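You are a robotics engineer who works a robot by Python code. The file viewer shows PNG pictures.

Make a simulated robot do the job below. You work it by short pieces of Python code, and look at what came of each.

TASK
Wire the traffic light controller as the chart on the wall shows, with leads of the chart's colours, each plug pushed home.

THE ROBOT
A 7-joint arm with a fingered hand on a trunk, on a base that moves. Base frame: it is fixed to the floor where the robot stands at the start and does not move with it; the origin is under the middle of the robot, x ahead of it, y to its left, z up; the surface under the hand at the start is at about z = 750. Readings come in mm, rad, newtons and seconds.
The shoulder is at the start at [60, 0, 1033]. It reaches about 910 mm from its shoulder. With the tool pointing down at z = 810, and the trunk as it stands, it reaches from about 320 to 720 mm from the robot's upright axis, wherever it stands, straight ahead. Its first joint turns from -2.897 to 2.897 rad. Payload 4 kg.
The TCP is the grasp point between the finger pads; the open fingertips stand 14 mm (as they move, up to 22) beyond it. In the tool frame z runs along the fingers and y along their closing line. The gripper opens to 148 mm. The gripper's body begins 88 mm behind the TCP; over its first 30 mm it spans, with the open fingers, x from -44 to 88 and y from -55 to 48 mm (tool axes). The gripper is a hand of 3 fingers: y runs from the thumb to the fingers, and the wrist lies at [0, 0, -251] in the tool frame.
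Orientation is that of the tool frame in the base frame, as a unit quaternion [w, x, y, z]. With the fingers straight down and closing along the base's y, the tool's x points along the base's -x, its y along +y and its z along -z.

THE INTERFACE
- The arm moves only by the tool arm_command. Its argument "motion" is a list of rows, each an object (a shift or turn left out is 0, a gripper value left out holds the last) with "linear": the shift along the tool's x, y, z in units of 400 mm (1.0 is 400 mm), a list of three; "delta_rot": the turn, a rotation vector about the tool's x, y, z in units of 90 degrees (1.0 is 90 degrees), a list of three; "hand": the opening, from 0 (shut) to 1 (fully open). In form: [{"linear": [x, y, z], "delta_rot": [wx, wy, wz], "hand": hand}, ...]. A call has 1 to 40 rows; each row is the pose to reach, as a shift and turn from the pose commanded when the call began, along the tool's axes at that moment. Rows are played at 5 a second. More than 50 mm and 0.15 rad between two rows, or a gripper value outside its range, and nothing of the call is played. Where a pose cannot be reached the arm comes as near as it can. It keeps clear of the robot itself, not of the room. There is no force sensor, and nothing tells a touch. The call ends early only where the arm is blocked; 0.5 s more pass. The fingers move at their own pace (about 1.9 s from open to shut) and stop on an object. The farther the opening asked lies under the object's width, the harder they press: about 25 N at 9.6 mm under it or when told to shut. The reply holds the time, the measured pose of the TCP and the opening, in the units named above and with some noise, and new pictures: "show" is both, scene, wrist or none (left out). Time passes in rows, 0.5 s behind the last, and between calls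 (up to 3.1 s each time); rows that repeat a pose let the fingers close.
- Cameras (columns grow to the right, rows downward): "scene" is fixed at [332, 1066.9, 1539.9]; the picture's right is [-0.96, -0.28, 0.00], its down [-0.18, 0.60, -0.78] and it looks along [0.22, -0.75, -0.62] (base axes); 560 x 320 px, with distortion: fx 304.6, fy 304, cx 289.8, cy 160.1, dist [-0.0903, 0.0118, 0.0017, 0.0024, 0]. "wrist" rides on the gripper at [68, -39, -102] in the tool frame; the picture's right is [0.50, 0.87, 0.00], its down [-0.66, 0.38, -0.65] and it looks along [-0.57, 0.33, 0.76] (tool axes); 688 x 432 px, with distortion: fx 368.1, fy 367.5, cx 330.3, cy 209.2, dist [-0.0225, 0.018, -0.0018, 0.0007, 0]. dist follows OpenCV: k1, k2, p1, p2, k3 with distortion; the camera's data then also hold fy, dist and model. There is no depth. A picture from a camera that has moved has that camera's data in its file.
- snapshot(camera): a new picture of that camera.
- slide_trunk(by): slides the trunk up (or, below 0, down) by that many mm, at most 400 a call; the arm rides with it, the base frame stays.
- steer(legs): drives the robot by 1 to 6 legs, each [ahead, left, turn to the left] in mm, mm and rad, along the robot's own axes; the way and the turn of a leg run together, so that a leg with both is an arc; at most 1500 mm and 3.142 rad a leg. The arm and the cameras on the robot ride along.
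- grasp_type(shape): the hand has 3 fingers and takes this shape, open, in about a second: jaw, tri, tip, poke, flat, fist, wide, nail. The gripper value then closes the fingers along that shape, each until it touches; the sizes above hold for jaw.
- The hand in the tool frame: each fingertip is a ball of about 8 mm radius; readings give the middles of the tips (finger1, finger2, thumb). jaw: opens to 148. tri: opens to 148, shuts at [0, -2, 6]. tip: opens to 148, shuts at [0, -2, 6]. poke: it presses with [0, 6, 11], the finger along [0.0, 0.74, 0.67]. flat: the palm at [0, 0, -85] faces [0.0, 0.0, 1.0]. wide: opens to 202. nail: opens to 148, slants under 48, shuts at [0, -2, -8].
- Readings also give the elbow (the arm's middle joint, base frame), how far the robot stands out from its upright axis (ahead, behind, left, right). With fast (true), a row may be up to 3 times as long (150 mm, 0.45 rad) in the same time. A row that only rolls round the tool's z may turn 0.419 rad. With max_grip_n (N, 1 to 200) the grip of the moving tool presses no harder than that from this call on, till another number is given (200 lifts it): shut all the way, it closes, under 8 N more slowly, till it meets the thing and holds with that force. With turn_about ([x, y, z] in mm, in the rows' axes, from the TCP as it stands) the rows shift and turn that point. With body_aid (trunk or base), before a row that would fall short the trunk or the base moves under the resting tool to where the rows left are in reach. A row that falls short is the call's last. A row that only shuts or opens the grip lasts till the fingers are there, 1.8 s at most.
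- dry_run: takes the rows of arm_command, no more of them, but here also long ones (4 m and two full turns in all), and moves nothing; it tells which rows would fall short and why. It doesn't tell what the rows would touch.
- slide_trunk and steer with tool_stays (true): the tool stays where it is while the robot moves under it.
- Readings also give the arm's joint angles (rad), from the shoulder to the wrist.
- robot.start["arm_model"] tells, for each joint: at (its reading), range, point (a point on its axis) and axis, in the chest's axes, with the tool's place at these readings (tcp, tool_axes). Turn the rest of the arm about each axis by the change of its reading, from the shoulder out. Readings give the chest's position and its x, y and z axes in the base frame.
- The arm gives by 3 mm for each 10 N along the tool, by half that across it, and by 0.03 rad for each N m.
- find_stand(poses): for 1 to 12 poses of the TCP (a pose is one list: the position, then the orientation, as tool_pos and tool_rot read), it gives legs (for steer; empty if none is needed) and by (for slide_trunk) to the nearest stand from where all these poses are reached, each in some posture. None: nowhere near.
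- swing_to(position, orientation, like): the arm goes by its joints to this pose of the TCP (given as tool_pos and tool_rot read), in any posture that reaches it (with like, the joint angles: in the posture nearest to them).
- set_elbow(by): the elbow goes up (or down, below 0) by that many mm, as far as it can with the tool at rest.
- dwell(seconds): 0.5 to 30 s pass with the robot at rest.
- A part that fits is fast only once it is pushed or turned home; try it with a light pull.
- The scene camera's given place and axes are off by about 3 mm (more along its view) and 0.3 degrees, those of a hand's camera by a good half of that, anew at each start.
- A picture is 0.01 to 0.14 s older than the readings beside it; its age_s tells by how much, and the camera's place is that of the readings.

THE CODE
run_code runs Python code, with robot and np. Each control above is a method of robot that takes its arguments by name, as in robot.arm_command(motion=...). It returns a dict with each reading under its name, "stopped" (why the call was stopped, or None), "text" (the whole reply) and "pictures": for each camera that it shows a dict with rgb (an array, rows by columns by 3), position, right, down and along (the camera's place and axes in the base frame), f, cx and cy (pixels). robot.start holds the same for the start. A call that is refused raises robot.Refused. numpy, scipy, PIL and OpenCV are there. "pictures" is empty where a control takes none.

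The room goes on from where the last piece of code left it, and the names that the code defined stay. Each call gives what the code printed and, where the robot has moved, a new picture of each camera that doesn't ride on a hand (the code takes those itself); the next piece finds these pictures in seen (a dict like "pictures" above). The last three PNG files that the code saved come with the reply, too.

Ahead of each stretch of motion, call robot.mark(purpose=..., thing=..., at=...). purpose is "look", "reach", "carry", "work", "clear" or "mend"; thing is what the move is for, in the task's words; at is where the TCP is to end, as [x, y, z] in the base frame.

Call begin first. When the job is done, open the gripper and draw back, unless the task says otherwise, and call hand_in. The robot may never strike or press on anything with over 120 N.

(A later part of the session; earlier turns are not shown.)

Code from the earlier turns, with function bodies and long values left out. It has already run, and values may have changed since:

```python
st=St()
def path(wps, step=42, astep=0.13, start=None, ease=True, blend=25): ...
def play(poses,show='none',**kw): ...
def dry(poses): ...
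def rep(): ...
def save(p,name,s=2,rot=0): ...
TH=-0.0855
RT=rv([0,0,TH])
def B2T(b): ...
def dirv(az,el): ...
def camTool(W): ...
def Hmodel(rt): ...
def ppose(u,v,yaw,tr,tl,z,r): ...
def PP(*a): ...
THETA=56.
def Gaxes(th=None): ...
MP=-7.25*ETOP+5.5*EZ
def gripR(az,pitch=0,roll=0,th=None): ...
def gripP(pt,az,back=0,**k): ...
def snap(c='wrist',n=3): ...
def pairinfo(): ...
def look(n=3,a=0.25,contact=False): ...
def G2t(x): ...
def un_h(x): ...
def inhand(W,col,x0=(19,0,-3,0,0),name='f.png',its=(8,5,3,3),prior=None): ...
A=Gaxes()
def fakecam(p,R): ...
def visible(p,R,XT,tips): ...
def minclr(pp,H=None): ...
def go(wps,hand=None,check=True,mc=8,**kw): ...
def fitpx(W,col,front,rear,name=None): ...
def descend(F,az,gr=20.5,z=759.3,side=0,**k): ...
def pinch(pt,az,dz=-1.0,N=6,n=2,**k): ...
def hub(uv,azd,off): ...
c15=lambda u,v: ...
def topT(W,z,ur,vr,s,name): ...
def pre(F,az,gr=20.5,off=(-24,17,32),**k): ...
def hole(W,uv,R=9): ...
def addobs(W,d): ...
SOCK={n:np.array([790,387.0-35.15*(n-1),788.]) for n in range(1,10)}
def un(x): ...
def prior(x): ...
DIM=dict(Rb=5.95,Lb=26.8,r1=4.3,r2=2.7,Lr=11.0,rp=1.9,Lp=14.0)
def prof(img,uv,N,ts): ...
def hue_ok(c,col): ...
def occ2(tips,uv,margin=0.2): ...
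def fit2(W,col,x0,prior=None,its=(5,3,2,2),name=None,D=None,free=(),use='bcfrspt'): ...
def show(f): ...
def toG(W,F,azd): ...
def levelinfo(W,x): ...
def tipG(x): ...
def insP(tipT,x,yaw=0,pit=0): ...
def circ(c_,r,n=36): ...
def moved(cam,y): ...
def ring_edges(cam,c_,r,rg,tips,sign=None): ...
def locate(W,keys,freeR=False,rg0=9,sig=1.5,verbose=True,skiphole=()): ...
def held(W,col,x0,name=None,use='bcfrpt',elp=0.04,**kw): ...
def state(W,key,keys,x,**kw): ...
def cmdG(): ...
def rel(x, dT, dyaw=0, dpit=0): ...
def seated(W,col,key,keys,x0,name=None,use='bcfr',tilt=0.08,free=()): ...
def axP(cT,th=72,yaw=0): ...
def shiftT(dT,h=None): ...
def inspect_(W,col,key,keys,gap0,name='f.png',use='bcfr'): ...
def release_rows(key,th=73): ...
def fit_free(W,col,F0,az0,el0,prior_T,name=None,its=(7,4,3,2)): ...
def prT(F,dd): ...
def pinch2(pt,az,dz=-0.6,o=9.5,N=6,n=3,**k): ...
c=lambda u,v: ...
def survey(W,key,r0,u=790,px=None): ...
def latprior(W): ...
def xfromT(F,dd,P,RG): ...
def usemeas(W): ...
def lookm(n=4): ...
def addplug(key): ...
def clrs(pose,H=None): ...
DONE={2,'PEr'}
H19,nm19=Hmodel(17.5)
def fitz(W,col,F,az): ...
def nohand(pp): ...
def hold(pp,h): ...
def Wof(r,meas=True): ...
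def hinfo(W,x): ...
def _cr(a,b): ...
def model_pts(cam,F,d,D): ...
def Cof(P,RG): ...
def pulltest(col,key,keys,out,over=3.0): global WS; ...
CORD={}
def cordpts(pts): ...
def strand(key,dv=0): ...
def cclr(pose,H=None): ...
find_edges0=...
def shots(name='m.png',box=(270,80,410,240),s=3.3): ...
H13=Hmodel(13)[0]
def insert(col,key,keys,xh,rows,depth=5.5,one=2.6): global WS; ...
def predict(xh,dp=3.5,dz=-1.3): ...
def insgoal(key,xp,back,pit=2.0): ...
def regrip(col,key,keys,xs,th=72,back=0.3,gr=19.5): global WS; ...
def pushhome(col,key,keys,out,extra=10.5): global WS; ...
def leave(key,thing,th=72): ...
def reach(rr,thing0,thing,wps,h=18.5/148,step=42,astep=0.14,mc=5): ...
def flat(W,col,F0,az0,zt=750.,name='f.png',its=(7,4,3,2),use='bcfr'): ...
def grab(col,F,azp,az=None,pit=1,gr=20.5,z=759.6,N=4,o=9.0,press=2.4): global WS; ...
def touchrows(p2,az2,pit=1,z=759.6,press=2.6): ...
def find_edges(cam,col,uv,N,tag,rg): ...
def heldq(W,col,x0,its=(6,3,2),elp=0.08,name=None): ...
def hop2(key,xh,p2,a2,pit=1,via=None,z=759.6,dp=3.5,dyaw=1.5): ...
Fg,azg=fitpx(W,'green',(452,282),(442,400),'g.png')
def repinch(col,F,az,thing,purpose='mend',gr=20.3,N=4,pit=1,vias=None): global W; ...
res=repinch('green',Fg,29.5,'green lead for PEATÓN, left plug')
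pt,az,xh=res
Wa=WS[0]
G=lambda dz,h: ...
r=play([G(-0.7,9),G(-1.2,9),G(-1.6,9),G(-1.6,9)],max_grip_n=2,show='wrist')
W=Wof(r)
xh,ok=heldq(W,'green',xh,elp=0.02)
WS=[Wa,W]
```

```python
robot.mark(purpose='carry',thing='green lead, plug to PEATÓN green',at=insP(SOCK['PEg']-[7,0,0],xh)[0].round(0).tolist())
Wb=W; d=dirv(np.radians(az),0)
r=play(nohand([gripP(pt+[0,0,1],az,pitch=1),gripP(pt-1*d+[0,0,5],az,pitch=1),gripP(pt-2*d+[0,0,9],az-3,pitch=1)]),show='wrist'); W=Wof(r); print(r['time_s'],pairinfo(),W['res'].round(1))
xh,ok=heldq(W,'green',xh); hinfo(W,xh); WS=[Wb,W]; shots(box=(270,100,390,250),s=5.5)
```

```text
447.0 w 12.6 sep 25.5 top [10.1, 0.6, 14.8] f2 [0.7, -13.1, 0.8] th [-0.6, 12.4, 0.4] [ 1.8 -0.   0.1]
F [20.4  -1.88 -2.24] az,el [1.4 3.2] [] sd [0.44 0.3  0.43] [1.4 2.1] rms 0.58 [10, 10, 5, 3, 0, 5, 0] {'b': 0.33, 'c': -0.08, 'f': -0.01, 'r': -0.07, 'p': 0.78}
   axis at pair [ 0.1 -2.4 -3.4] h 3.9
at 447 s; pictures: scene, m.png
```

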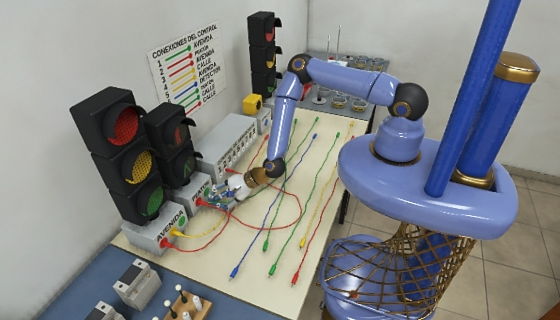

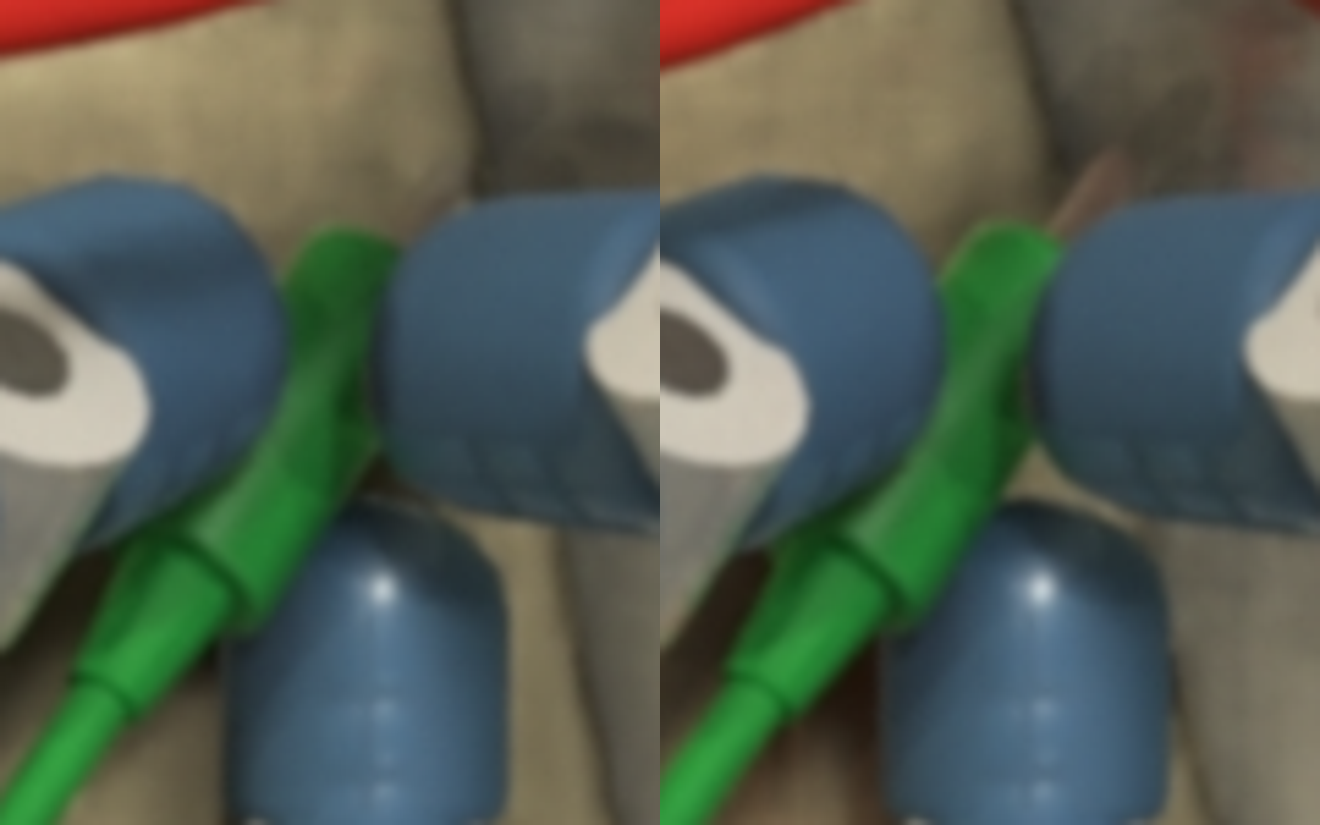

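```python
xp=xh.copy(); xp[4]=np.radians(4); xp[2]=-2.5; xp[3]+=np.radians(1.5); xp[1]+=0.8
goal=insgoal('PEg',xp,7.5); ga=insgoal('PEg',xp,12)
rows=nohand(path([ga],step=13,astep=0.12,ease=False)+[goal]); print(len(rows),[round(float((B2T(q[0]+q[1]@MP)+RT.T@q[1]@A@tipG(xh))[0]),1) for q in rows])
xh,W=insert('green','PEg',['PEg'],xp,rows); shots(); save(WS[-1],'w.png',2)
if W is not None: xs,gap,dd,P,RG=seated(W,'green','PEg',['PEg'],xh,'f.png'); print('lag',(P-cmdG()[0]).round(2))
```

```text
6 [780.2, 780.1, 779.8, 779.0, 778.0, 782.5]
448.6 w 12.6 sep 25.5 top [10.1, 0.6, 14.8] f2 [0.7, -13.1, 0.8] th [-0.6, 12.4, 0.4]
F [20.77 -1.14 -2.  ] az,el [3.2 4.1] [] sd [0.31 0.24 0.34] [0.4 0.6] rms 0.27 [10, 10, 6, 3, 0, 8, 5] {'b': 0.14, 'c': 0.07, 'f': 0.05, 'r': -0.13, 'p': 0.37, 't': 0.01}
   axis at pair [ 0.1 -2.3 -3.5] h 4.1
holes ['PEg'] rings {'PEg': 26} shift [-0.26 -0.15 -0.58] rot [0.3 0.  0.3] [] rms 0.56
tip rel socket [-7.16 -0.11  0.23] plug yaw,pitch [0.3 2. ]
449.9 w 12.4 sep 22.5 top [10.1, 0.6, 14.8] f2 [-0.6, -10.9, 0.9] th [0.2, 11.6, 0.7]
holes [] rings {'PEg': 19} shift [ 0.02 -0.32 -0.98] rot [ 0.3 -1.  -1.2] [] rms 0.27
F [20.55 -0.9  -2.77] az,el [2.1 2.6] [] sd [3.27 0.38 0.59] [2.5 3.8] rms 0.15 [1, 2, 0, 0, 0, 0, 0] {'b': -0.01, 'c': -0.0}
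GAP 8.06 yaw,pitch [-0.8  0.6] pair mid - axis [-0.   2.   4.5] pair rel socket [-28.6   2.4   4.2]
lag [ 0.39 -0.43  0.69]
at 450 s; pictures: scene, m.png, w.png, f.png
```

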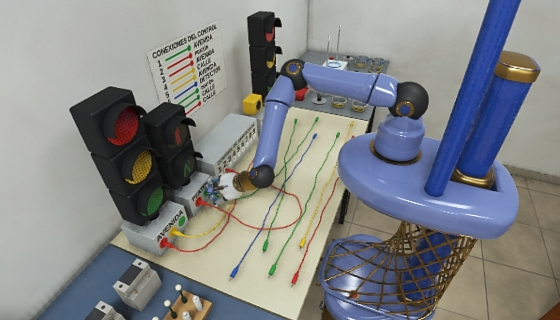

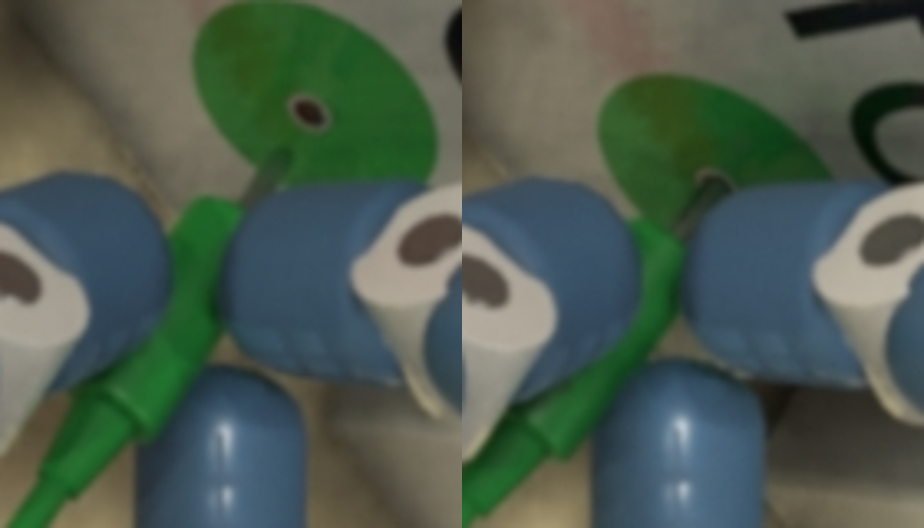

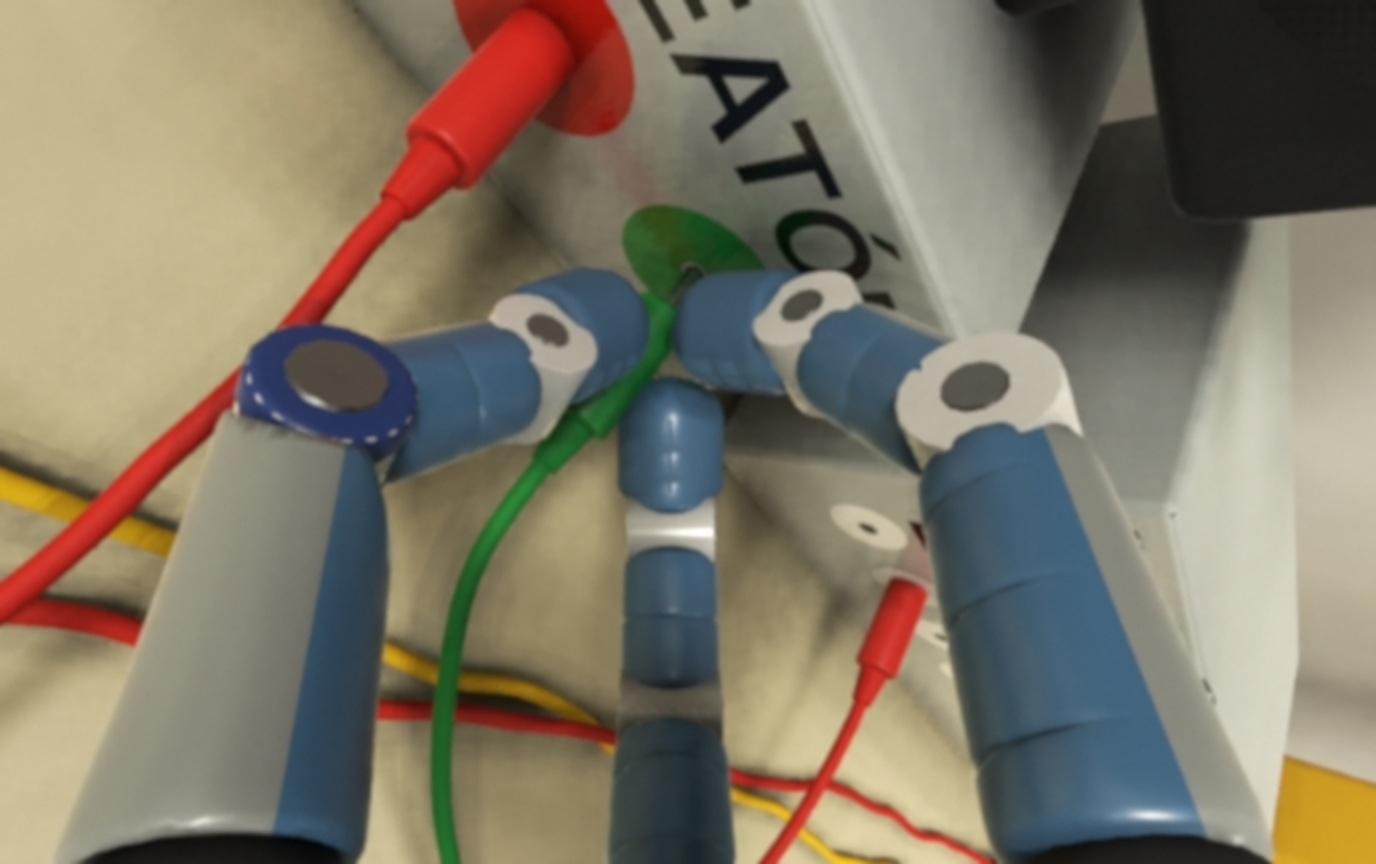

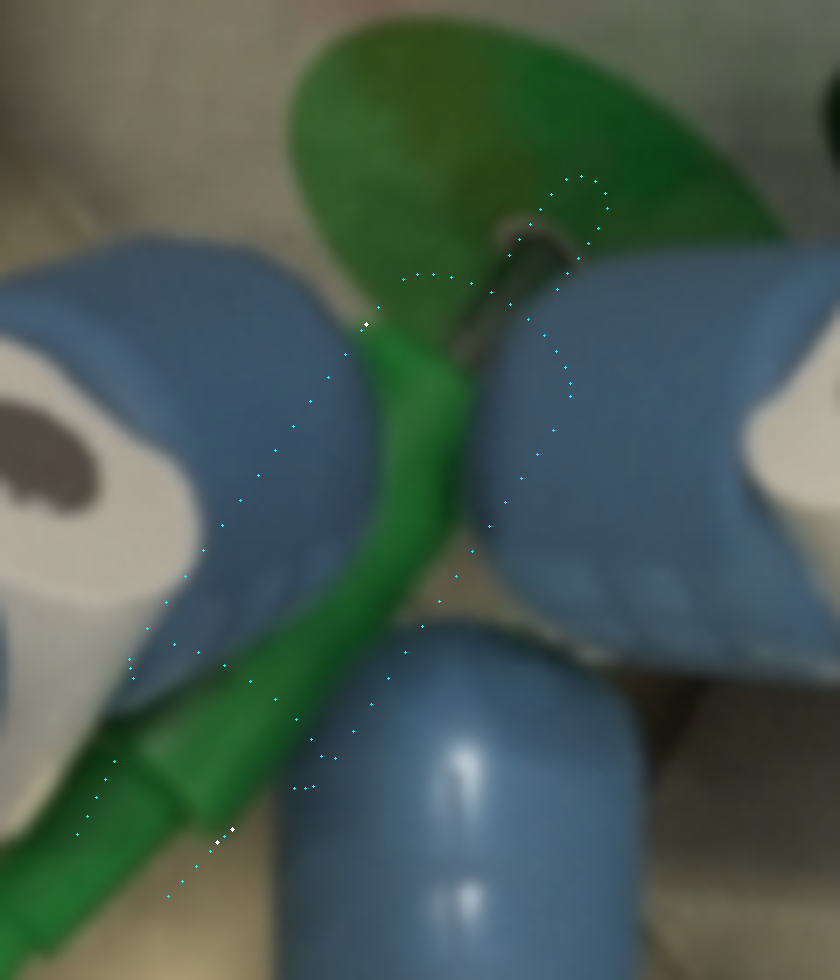

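```python
W=lookm(3)
def seated_search(W,col,key,keys,name='f.png'):
    P,RG,c2=locate(W,keys,skiphole=[key],verbose=False); cm=camTool(W); best=None
    for gap in (10,11.5,13):
        for pit in (0,5,10,15,20):
            for yaw in (-6,0,6,12):
                dd=dirv(np.radians(yaw),np.radians(pit)); x=xfromT(SOCK[key]-gap*dd,dd,P,RG)
                uv,N,tag=model_pts(cm,G2t(x[:3]),A@dirv(x[3],x[4]),DIM); m=np.isin(tag,list('bcfr'))&~occ2(W['tips'],uv)
                e=find_edges0(cm,col,uv[m],N[m],tag[m],3); sc=np.nansum(np.exp(-e**2/4))
                if best is None or sc>best[0]: best=(sc,x,gap,pit,yaw)
    print('start',best[0].round(1),best[2:]); return seated(W,col,key,keys,best[1],name,tilt=0.2)
xs,gap,dd,P,RG=seated_search(W,'green','PEg',['PEg']); print(pairinfo())
```

```text
start 19.6 (13, 0, -6)
holes [] rings {'PEg': 20} shift [ 0.36 -0.47 -1.39] rot [ 0.3 -1.1 -1.8] [] rms 0.41
F [16.79 -0.93 -4.21] az,el [ 3.4 10.3] [] sd [0.3  0.2  0.22] [0.9 1.3] rms 0.23 [11, 8, 5, 3, 0, 0, 0] {'b': 0.14, 'c': -0.02, 'f': 0.02, 'r': 0.03}
GAP 11.56 yaw,pitch [0.4 8.3] pair mid - axis [-0.   2.3  8.1] pair rel socket [-28.3   2.2   3.8]
w 12.4 sep 22.5 top [10.1, 0.6, 14.8] f2 [-0.6, -10.9, 0.9] th [0.2, 11.6, 0.7]
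at 450 s; pictures: f.png
```

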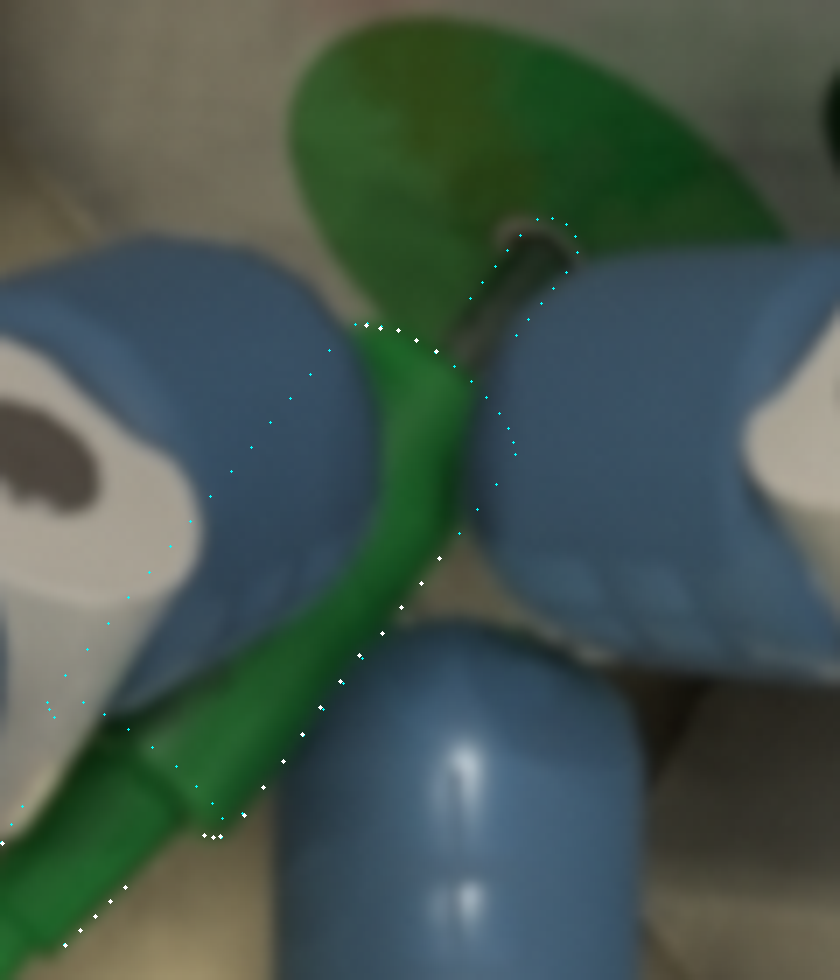

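```python
def regrip(col,key,keys,xs,back=0.0,gr=20.0):
    global WS,TH; WS=[]; h=22/148
    q=shiftT([-back,0,0],h)
    r=play([q,q],max_grip_n=200,show='wrist'); W=Wof(r); WS.append(W); print(r['time_s'],pairinfo())
    xs,gap,dd,P,RG=seated(W,col,key,keys,xs,tilt=0.2); off=P-cmdG()[0]; print('off',off.round(2))
    cm=camTool(W); uv,N,tag=model_pts(cm,G2t(xs[:3]),A@dirv(xs[3],xs[4]),DIM); e=find_edges(cm,col,uv,N,tag,1.5); nn=int((~np.isnan(e)&np.isin(tag,list('bcfr'))).sum())
    if not(0<gap<14.5) or nn<20: print('odd gap / no plug',nn); return None
    ax=SOCK[key]-(gap+gr)*dd+[0,0,-1.2]; off=np.clip(off,-1,1)*0.7
    pit=np.degrees(np.arcsin(dd[2])); yaw=np.degrees(np.arctan2(dd[1],dd[0])); TH=float(np.clip(72+pit,72,80))
    q=axP(ax-off,TH,yaw*0.6); pp=hold(path([q],step=8,astep=0.12,ease=False),h)
    if minclr(pp,Hmodel(19)[0])<1: print('clr',clrs(q,Hmodel(19)[0]))
    play(pp)
    r=play([(q[0],q[1],0.)]*2,max_grip_n=20,show='wrist'); W=Wof(r); WS.append(W); print(r['time_s'],pairinfo())
    P,RG,c2=locate(W,keys,skiphole=[key],verbose=False); x0=xfromT(SOCK[key]-(gap+0.5)*dd,dd,P,RG)
    out=seated(W,col,key,keys,x0,'f.png',tilt=0.1); print('C rel socket',(Cof(P,RG)-SOCK[key]).round(2),'lag',(P-cmdG()[0]).round(2)); return out
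robot.mark(purpose='work',thing='green lead, push the plug home in PEATÓN green',at=st.p.round(0).tolist())
out=regrip('green','PEg',['PEg'],xs); shots(); rep()
```

```text
451.1 w 21.2 sep 32.4 top [13.8, -0.2, 20.3] f2 [-1.7, -15.8, -2.5] th [-0.5, 16.5, -2.2]
holes [] rings {'PEg': 19} shift [-0.18 -0.18 -0.74] rot [ 0.3 -1.  -0.9] [] rms 0.2
F [16.68 -1.61 -4.43] az,el [ 3.4 10.2] [] sd [0.22 0.13 0.17] [0.6 1. ] rms 0.29 [19, 10, 13, 6, 0, 0, 0] {'b': 0.18, 'c': 0.11, 'f': -0.03, 'r': -0.26}
GAP 12.04 yaw,pitch [0.5 8.2] pair mid - axis [0.  3.  5.3] pair rel socket [-29.6   2.8   0.9]
off [ 0.37 -0.08  0.52]
454.0 w 9.8 sep 19.0 top [10.5, -0.0, 15.6] f2 [0.8, -9.3, 2.6] th [0.8, 9.6, 1.4]
holes [] rings {'PEg': 25} shift [ 0.55 -0.76 -1.88] rot [ 0.5 -0.2 -0.8] [] rms 0.5
F [24.52 -0.41  0.93] az,el [  3.4 -12.4] [] sd [0.75 0.36 0.58] [1.8 1.8] rms 0.33 [4, 9, 9, 4, 0, 0, 0] {'b': -0.25, 'c': 0.09, 'f': -0.1, 'r': -0.57}
GAP 11.46 yaw,pitch [ 3.7 11.7] pair mid - axis [-0.   2.  -4.2] pair rel socket [-33.5   0.1 -11.2]
C rel socket [-31.72  -0.04  -6.24] lag [ 0.27  0.16 -0.11]
t 454.0 pos [790.5, 417.6, 784.2] err [-0.1  1.   1. ] rerr [-0.004 -0.002 -0.001] w 9.8 tips [[10.0, 5.8, 5.5], [-8.7, 5.7, 4.7], [-0.1, -11.2, 5.4]] q [-0.073, 1.618, 0.625, 1.719, 0.124, -1.653, 0.442] base [171.9, 236.1, -0.092]
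at 454 s; pictures: scene, f.png, m.png
```

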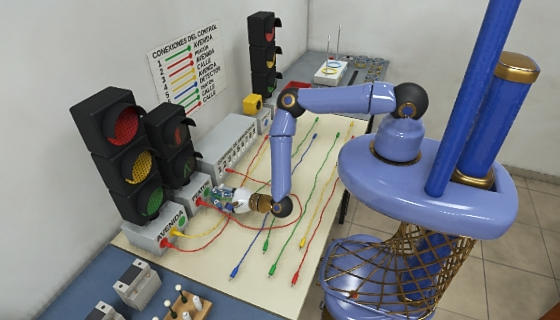

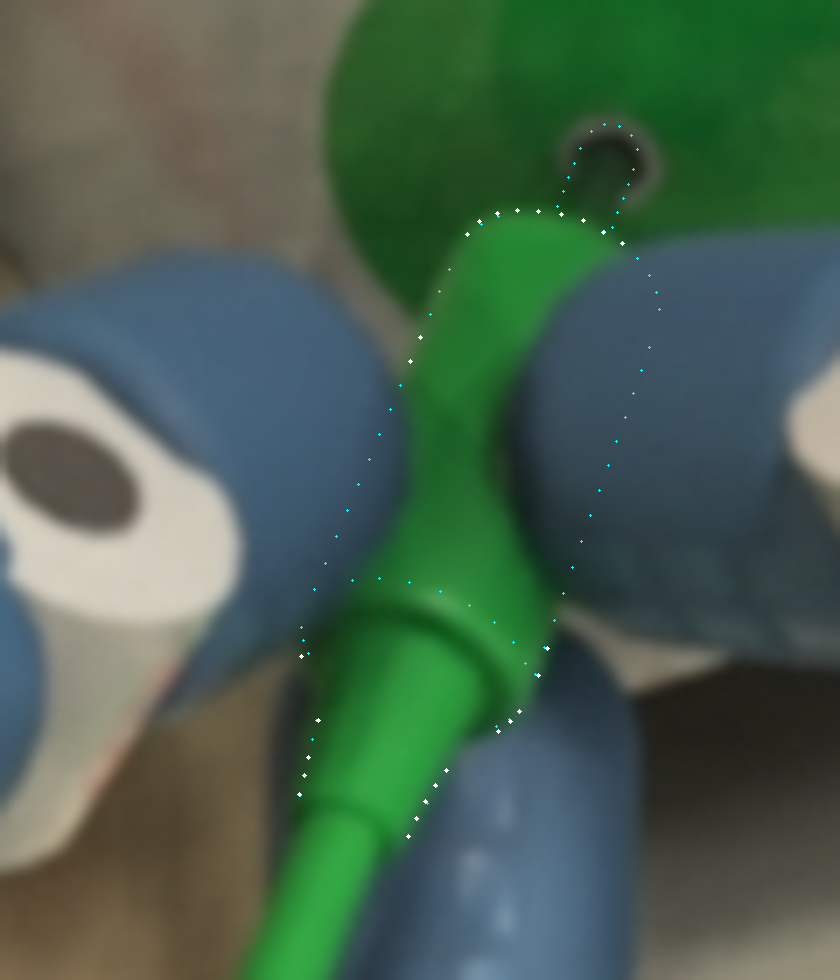

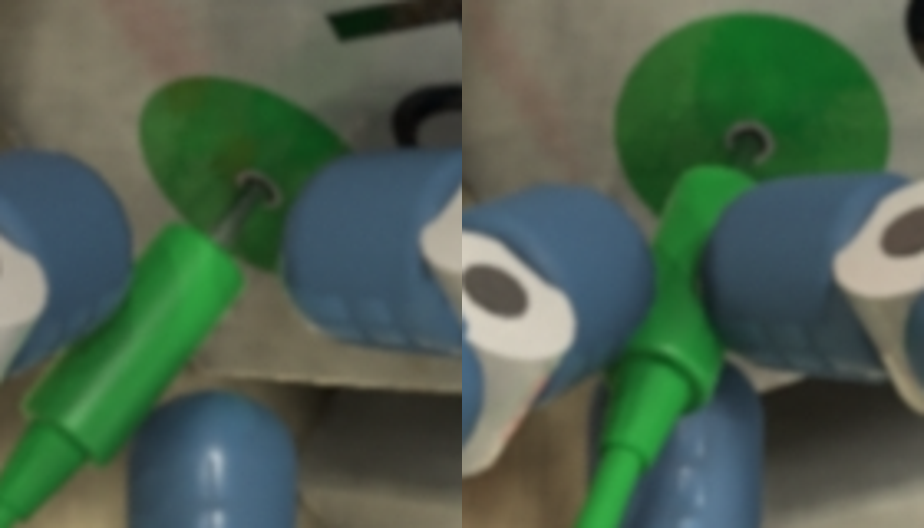

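```python
def pushhome(col,key,keys,out,extra=10.5):
    global WS,TH; WS=[]
    xs,gap,dd,P,RG=out; c=SOCK[key]+[0,0,-1.2]-Cof(P,RG); c[0]=0; c[1]*=0.75; D=gap+extra
    P0,RG0=cmdG(); C0=Cof(P0,RG0); th0=THETA+np.degrees(np.arcsin(RG0[2,0])); y0=np.degrees(np.arctan2(RG0[1,0],RG0[0,0])); th1=min(th0,73.)
    seq=[(1.5/D,0.55),(4/D,1),(0.42,1),(0.64,1),(0.85,1),(1,1),(1,1)] if np.linalg.norm(c)>2 else [(0.12,0.4),(0.35,1),(0.6,1),(0.82,1),(1,1),(1,1)]
    r=play(nohand([axP(C0+c*f+[D*t,0,0],th0+(th1-th0)*f,y0*(1-f)) for t,f in seq])); TH=th1; print(r['time_s'],pairinfo())
    W=lookm(2); WS=[W]; return inspect_(W,col,key,keys,0.5)
def finish(col,key,keys,out):
    global WS
    out=pushhome(col,key,keys,out); Wp=WS[0]
    if out[1]<0.8 and np.linalg.norm(np.array(st.r['fingertips'])[1]-[-9,5.5,4.5])<4.5:
        out=pulltest(col,key,keys,out); WS=[Wp]+WS
    shots(s=4.5); rep(); return out
out=finish('green','PEg',['PEg'],out)
```

```text
455.5 w 10.9 sep 18.1 top [10.5, -0.0, 15.6] f2 [0.7, -8.5, 2.2] th [0.8, 9.6, 1.4]
holes [] rings {'PEg': 14} shift [ 0.05 -0.69 -1.09] rot [ 0.2  0.2 -1.1] [] rms 0.24
holes [] rings {'PEg': 14} shift [ 0.05 -0.69 -1.09] rot [ 0.2  0.2 -1.1] [] rms 0.24
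F [22.43 -0.91  0.96] az,el [  0.6 -14.9] [] sd [0.32 0.18 0.21] [0.8 0.9] rms 0.29 [3, 10, 8, 4, 0, 0, 0] {'b': -0.44, 'c': 0.08, 'f': -0.09, 'r': -0.32}
GAP 0.41 yaw,pitch [0.8 2.2] pair mid - axis [ 0.   1.8 -5. ] pair rel socket [-21.4   1.6  -5.7]
C rel socket [-18.98   1.04  -0.77] lag [-8.96  1.21  0.32]
456.4 w 10.8 sep 18.1 top [10.5, -0.0, 15.6] f2 [0.7, -8.5, 2.2] th [0.8, 9.6, 1.4]
holes [] rings {'PEg': 15} shift [ 0.52  0.01 -1.64] rot [ 0.9  0.5 -0.2] [] rms 0.21
holes [] rings {'PEg': 15} shift [ 0.52  0.01 -1.64] rot [ 0.9  0.5 -0.2] [] rms 0.21
F [23.77 -0.35  0.62] az,el [  1.9 -14.9] [] sd [0.29 0.15 0.19] [0.8 0.9] rms 0.25 [2, 10, 8, 4, 0, 0, 0] {'b': -0.5, 'c': 0.02, 'f': -0.06, 'r': -0.32}
GAP 0.58 yaw,pitch [2.  2.3] pair mid - axis [ 0.   1.7 -5. ] pair rel socket [-22.9   1.   -5.7]
C rel socket [-20.53   0.41  -0.85] lag [ 1.46  1.02 -0.07]
t 456.4 pos [802.5, 416.4, 790.4] err [1.8 1.1 1.1] rerr [ 0.    -0.004  0.002] w 10.8 tips [[10.0, 5.8, 5.5], [-8.6, 4.8, 4.9], [-0.1, -11.2, 5.4]] q [-0.028, 1.545, 0.675, 1.759, 0.215, -1.522, 0.389] base [172.2, 236.1, -0.092]
at 456 s; pictures: scene, f.png, m.png
```

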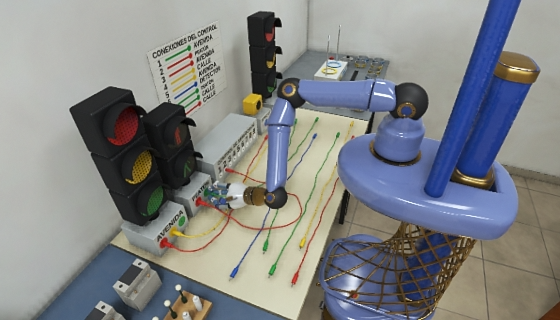

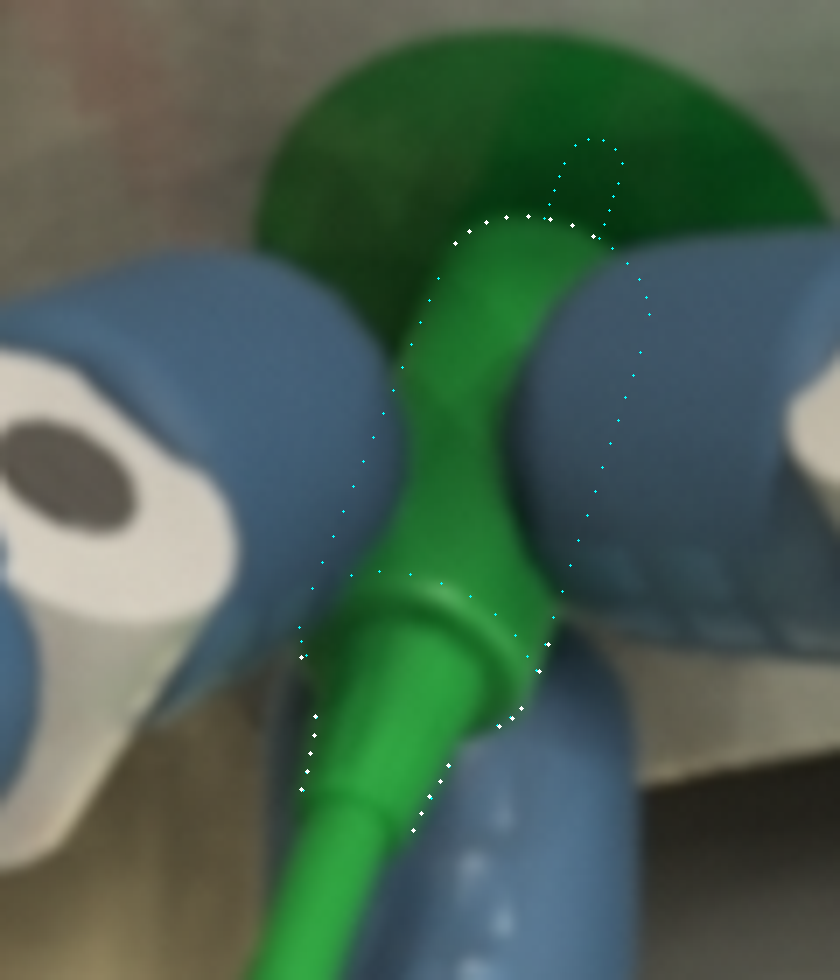

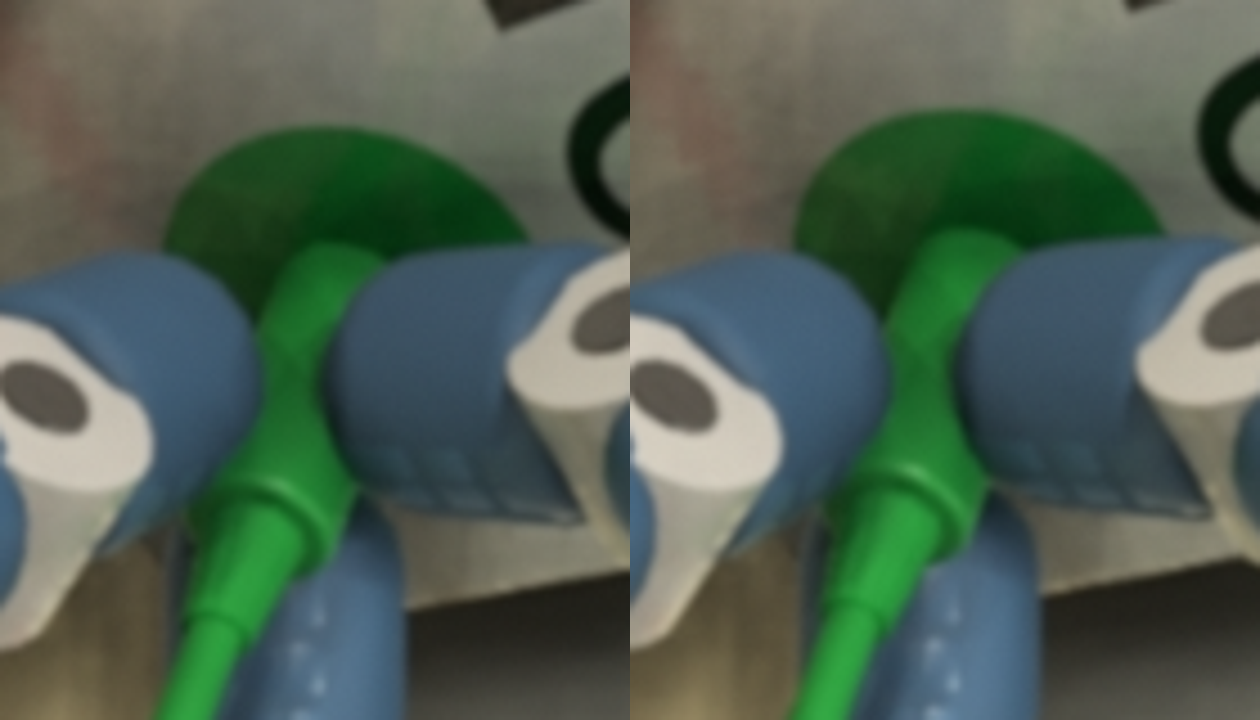

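```python
DONE.add('PEg'); addplug('PEg'); CORD['PEg']=strand('PEg',-40)
F0=np.array([517,606,756.]); az=100
W=reach(release_rows('PEg',TH),'green lead, plug in PEATÓN green','green lead for AVENIDA, left plug',[gripP([660,510,822],32),pre(F0,az,off=(-10,14,24))])
if W is not None: F2,az2,ok=flat(W,'green',F0,az,its=(9,6,3,2))
```

```text
14 clr 10.7 [] every row is in reach

t 461.2 pos [555.5, 526.4, 791.3] err [-0.2 -1.1 -0.8] rerr [-0.004 -0.     0.002] w 18.1 tips [[14.8, 8.5, 5.7], [-15.3, 7.9, 6.1], [-0.4, -17.0, 6.3]] q [0.614, 1.676, 1.016, 2.035, -1.126, 0.25, 0.124] base [171.9, 236.1, -0.092]
[-0.1 -1.2  0.2]
green F [512.1 606.9 756. ] az 101.7 rms 0.26 [14, 9, 13, 3, 0, 0, 0]
at 461 s; pictures: scene, w.png, f.png
```

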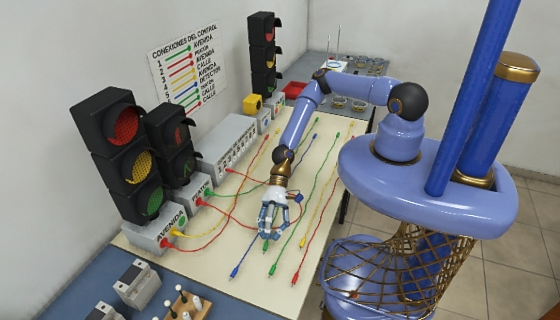

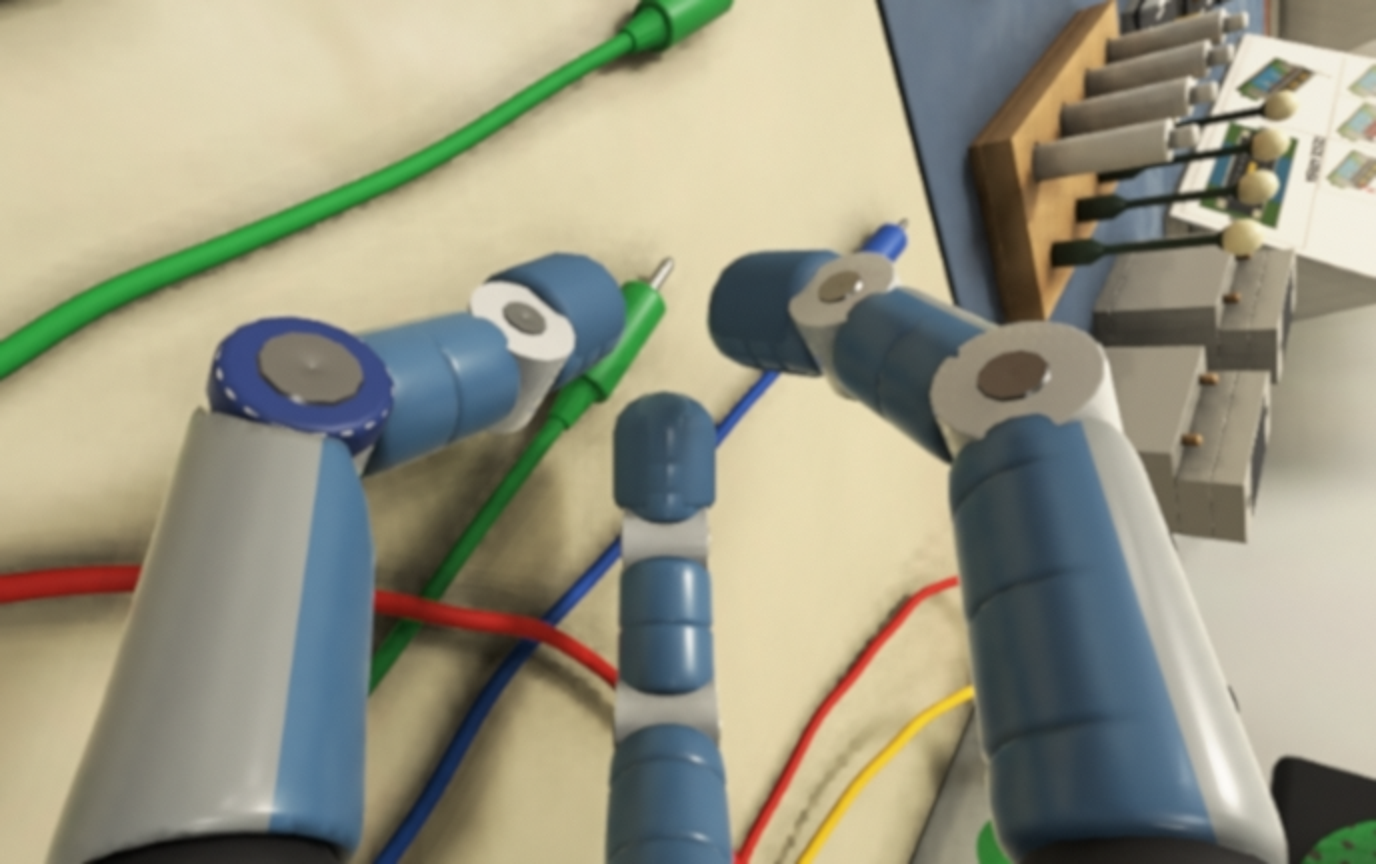

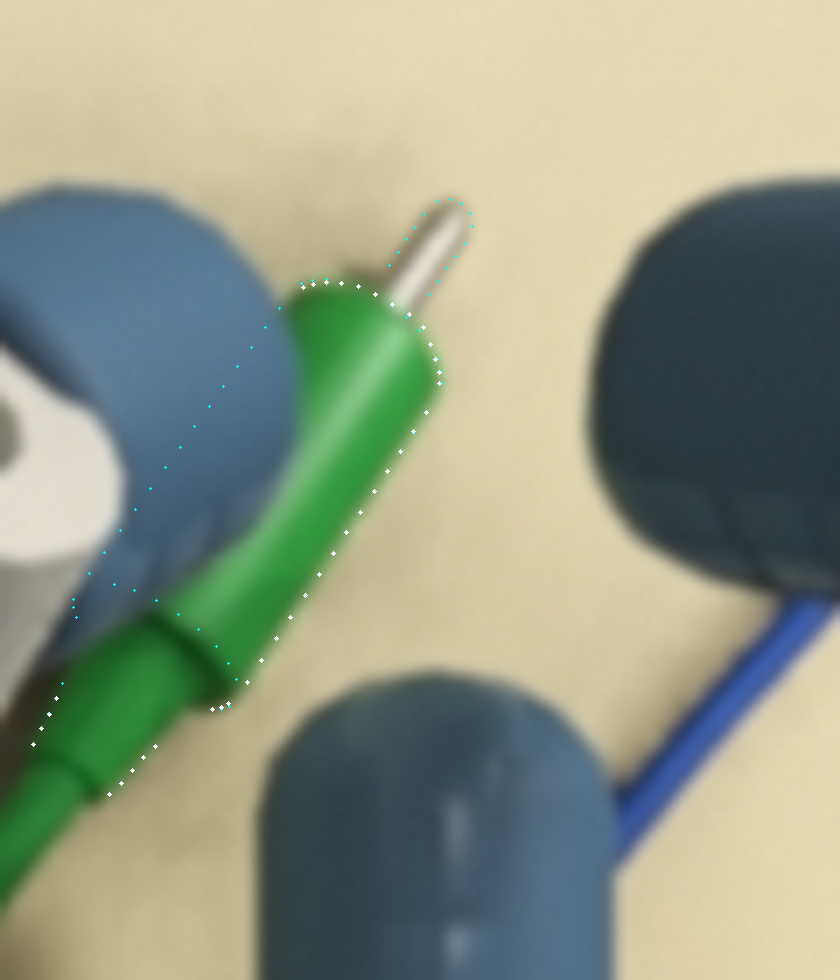

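```python
print('elbow',B2T(np.array(st.r['elbow'])).round(0),st.r['trunk travel left (down, up)'])
def grab(col,F,azp,az=None,pit=1,gr=20.5,z=759.6,N=2,o=9.0,press=1.6):
    global WS
    az=azp if az is None else az
    d=dirv(np.radians(azp),0); pt=np.array(F,float)-gr*d; pt[2]=z; G=lambda dz,b=0:gripP(pt+[0,0,dz]-b*d,az,pitch=pit)
    rows=path([G(11,1.5),G(5,0.3)],step=14,astep=0.12,ease=False,blend=3) if cmdG()[0][2]>z+14 else path([G(5,0.3)],step=12,astep=0.12,ease=False)
    play(nohand(rows+[G(1.3),G(0)])); print('down',st.r['time_s'],pairinfo())
    r=play([G(-0.6)+(o/148,),G(-1.1)+(o/148,),G(-press)+(o/148,),G(-press)+(o/148,)],max_grip_n=N,show='wrist'); W=Wof(r); WS=[W]; print('shut',r['time_s'],pairinfo(),W['res'].round(1))
    xh,ok=heldq(W,col,toG(W,F,azp),name='f.png',elp=0.02); hinfo(W,xh); return pt,xh,ok
az=az2; pt,xh,ok=grab('green',F2,az2); print('elbow',B2T(np.array(st.r['elbow'])).round(0))
```

```text
elbow [ 499.   82. 1082.] [-572.0, 18.0]
down 462.3 w 18.1 sep 30.3 top [13.8, 0.0, 20.0] f2 [-1.0, -15.7, -1.2] th [-0.2, 14.5, -1.8]
shut 463.3 w 12.4 sep 24.0 top [9.6, -0.1, 15.8] f2 [1.0, -11.8, 1.7] th [-0.5, 12.1, -0.4] [ 0.5 -0.2  0.8]
F [20.91 -0.87 -2.92] az,el [ 2.4 -0.7] [] sd [0.32 0.24 0.35] [0.4 0.5] rms 0.32 [10, 10, 8, 3, 0, 8, 5] {'b': 0.27, 'c': 0.03, 'f': -0.04, 'r': -0.38, 'p': -0.22, 't': 0.01}
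   axis at pair [ 0.2 -1.7 -2.7] h 3.3
elbow [ 494.   93. 1039.]
at 463 s; pictures: scene, f.png
```

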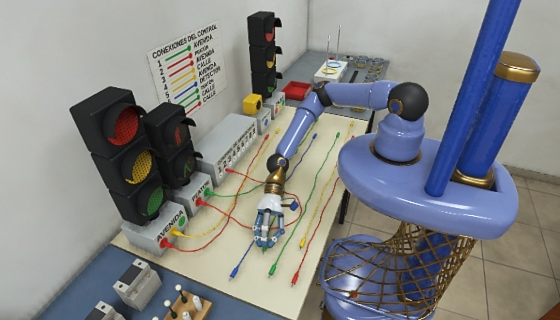

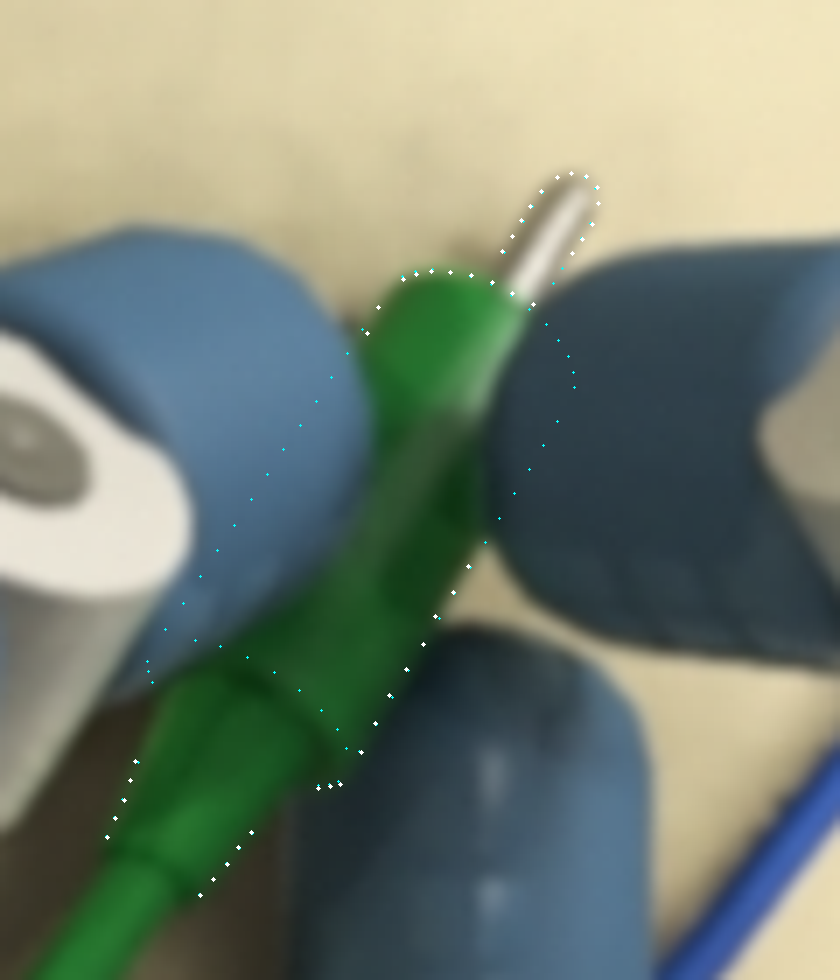

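```python
def lift0(pt,az,pit=1): 
    d=dirv(np.radians(az),0); return [gripP(pt+[0,0,1],az,pitch=pit),gripP(pt+[0,0,5.5]+2*d,az,pitch=pit)]
rows=lift0(pt,az); p2=np.array([628,630,769.]); a2=4
rows=nohand(rows+path([gripP([520,613,768],80,pitch=1),gripP([560,636,768.5],43,pitch=1),gripP(p2,a2,pitch=1)],start=rows[-1],step=25,astep=0.14,blend=12,ease=False))
print(len(rows),minclr(rows,H13),dry(rows)[:25])
robot.mark(purpose='carry',thing='green lead, plug to AVENIDA green',at=insP(SOCK['AVg']-[7,0,0],xh)[0].round(0).tolist())
Wb=WS[0]; r=play(rows,show='wrist'); W=Wof(r); WS=[Wb,W]; print(r['time_s'],pairinfo(),W['res'].round(1))
xh,ok=heldq(W,'green',xh); hinfo(W,xh); shots(box=(270,100,390,250),s=5.5); save(W,'w.png',2)
```

```text
15 109.3 every row is in reach
fin
466.9 w 12.7 sep 24.4 top [9.2, 0.2, 14.7] f2 [0.9, -12.1, 1.1] th [0.5, 12.3, 0.3] [-0.8  1.7 -0.5]
F [21.86  0.75 -5.59] az,el [ 5. -4.] [] sd [0.39 0.28 0.43] [0.5 0.7] rms 0.31 [8, 10, 10, 3, 0, 9, 3] {'b': 0.09, 'c': -0.34, 'f': -0.04, 'r': 0.16, 'p': 0.15, 't': 0.23}
   axis at pair [ 0.7 -1.1 -4.1] h 4.8
at 467 s; pictures: scene, m.png, w.png
```

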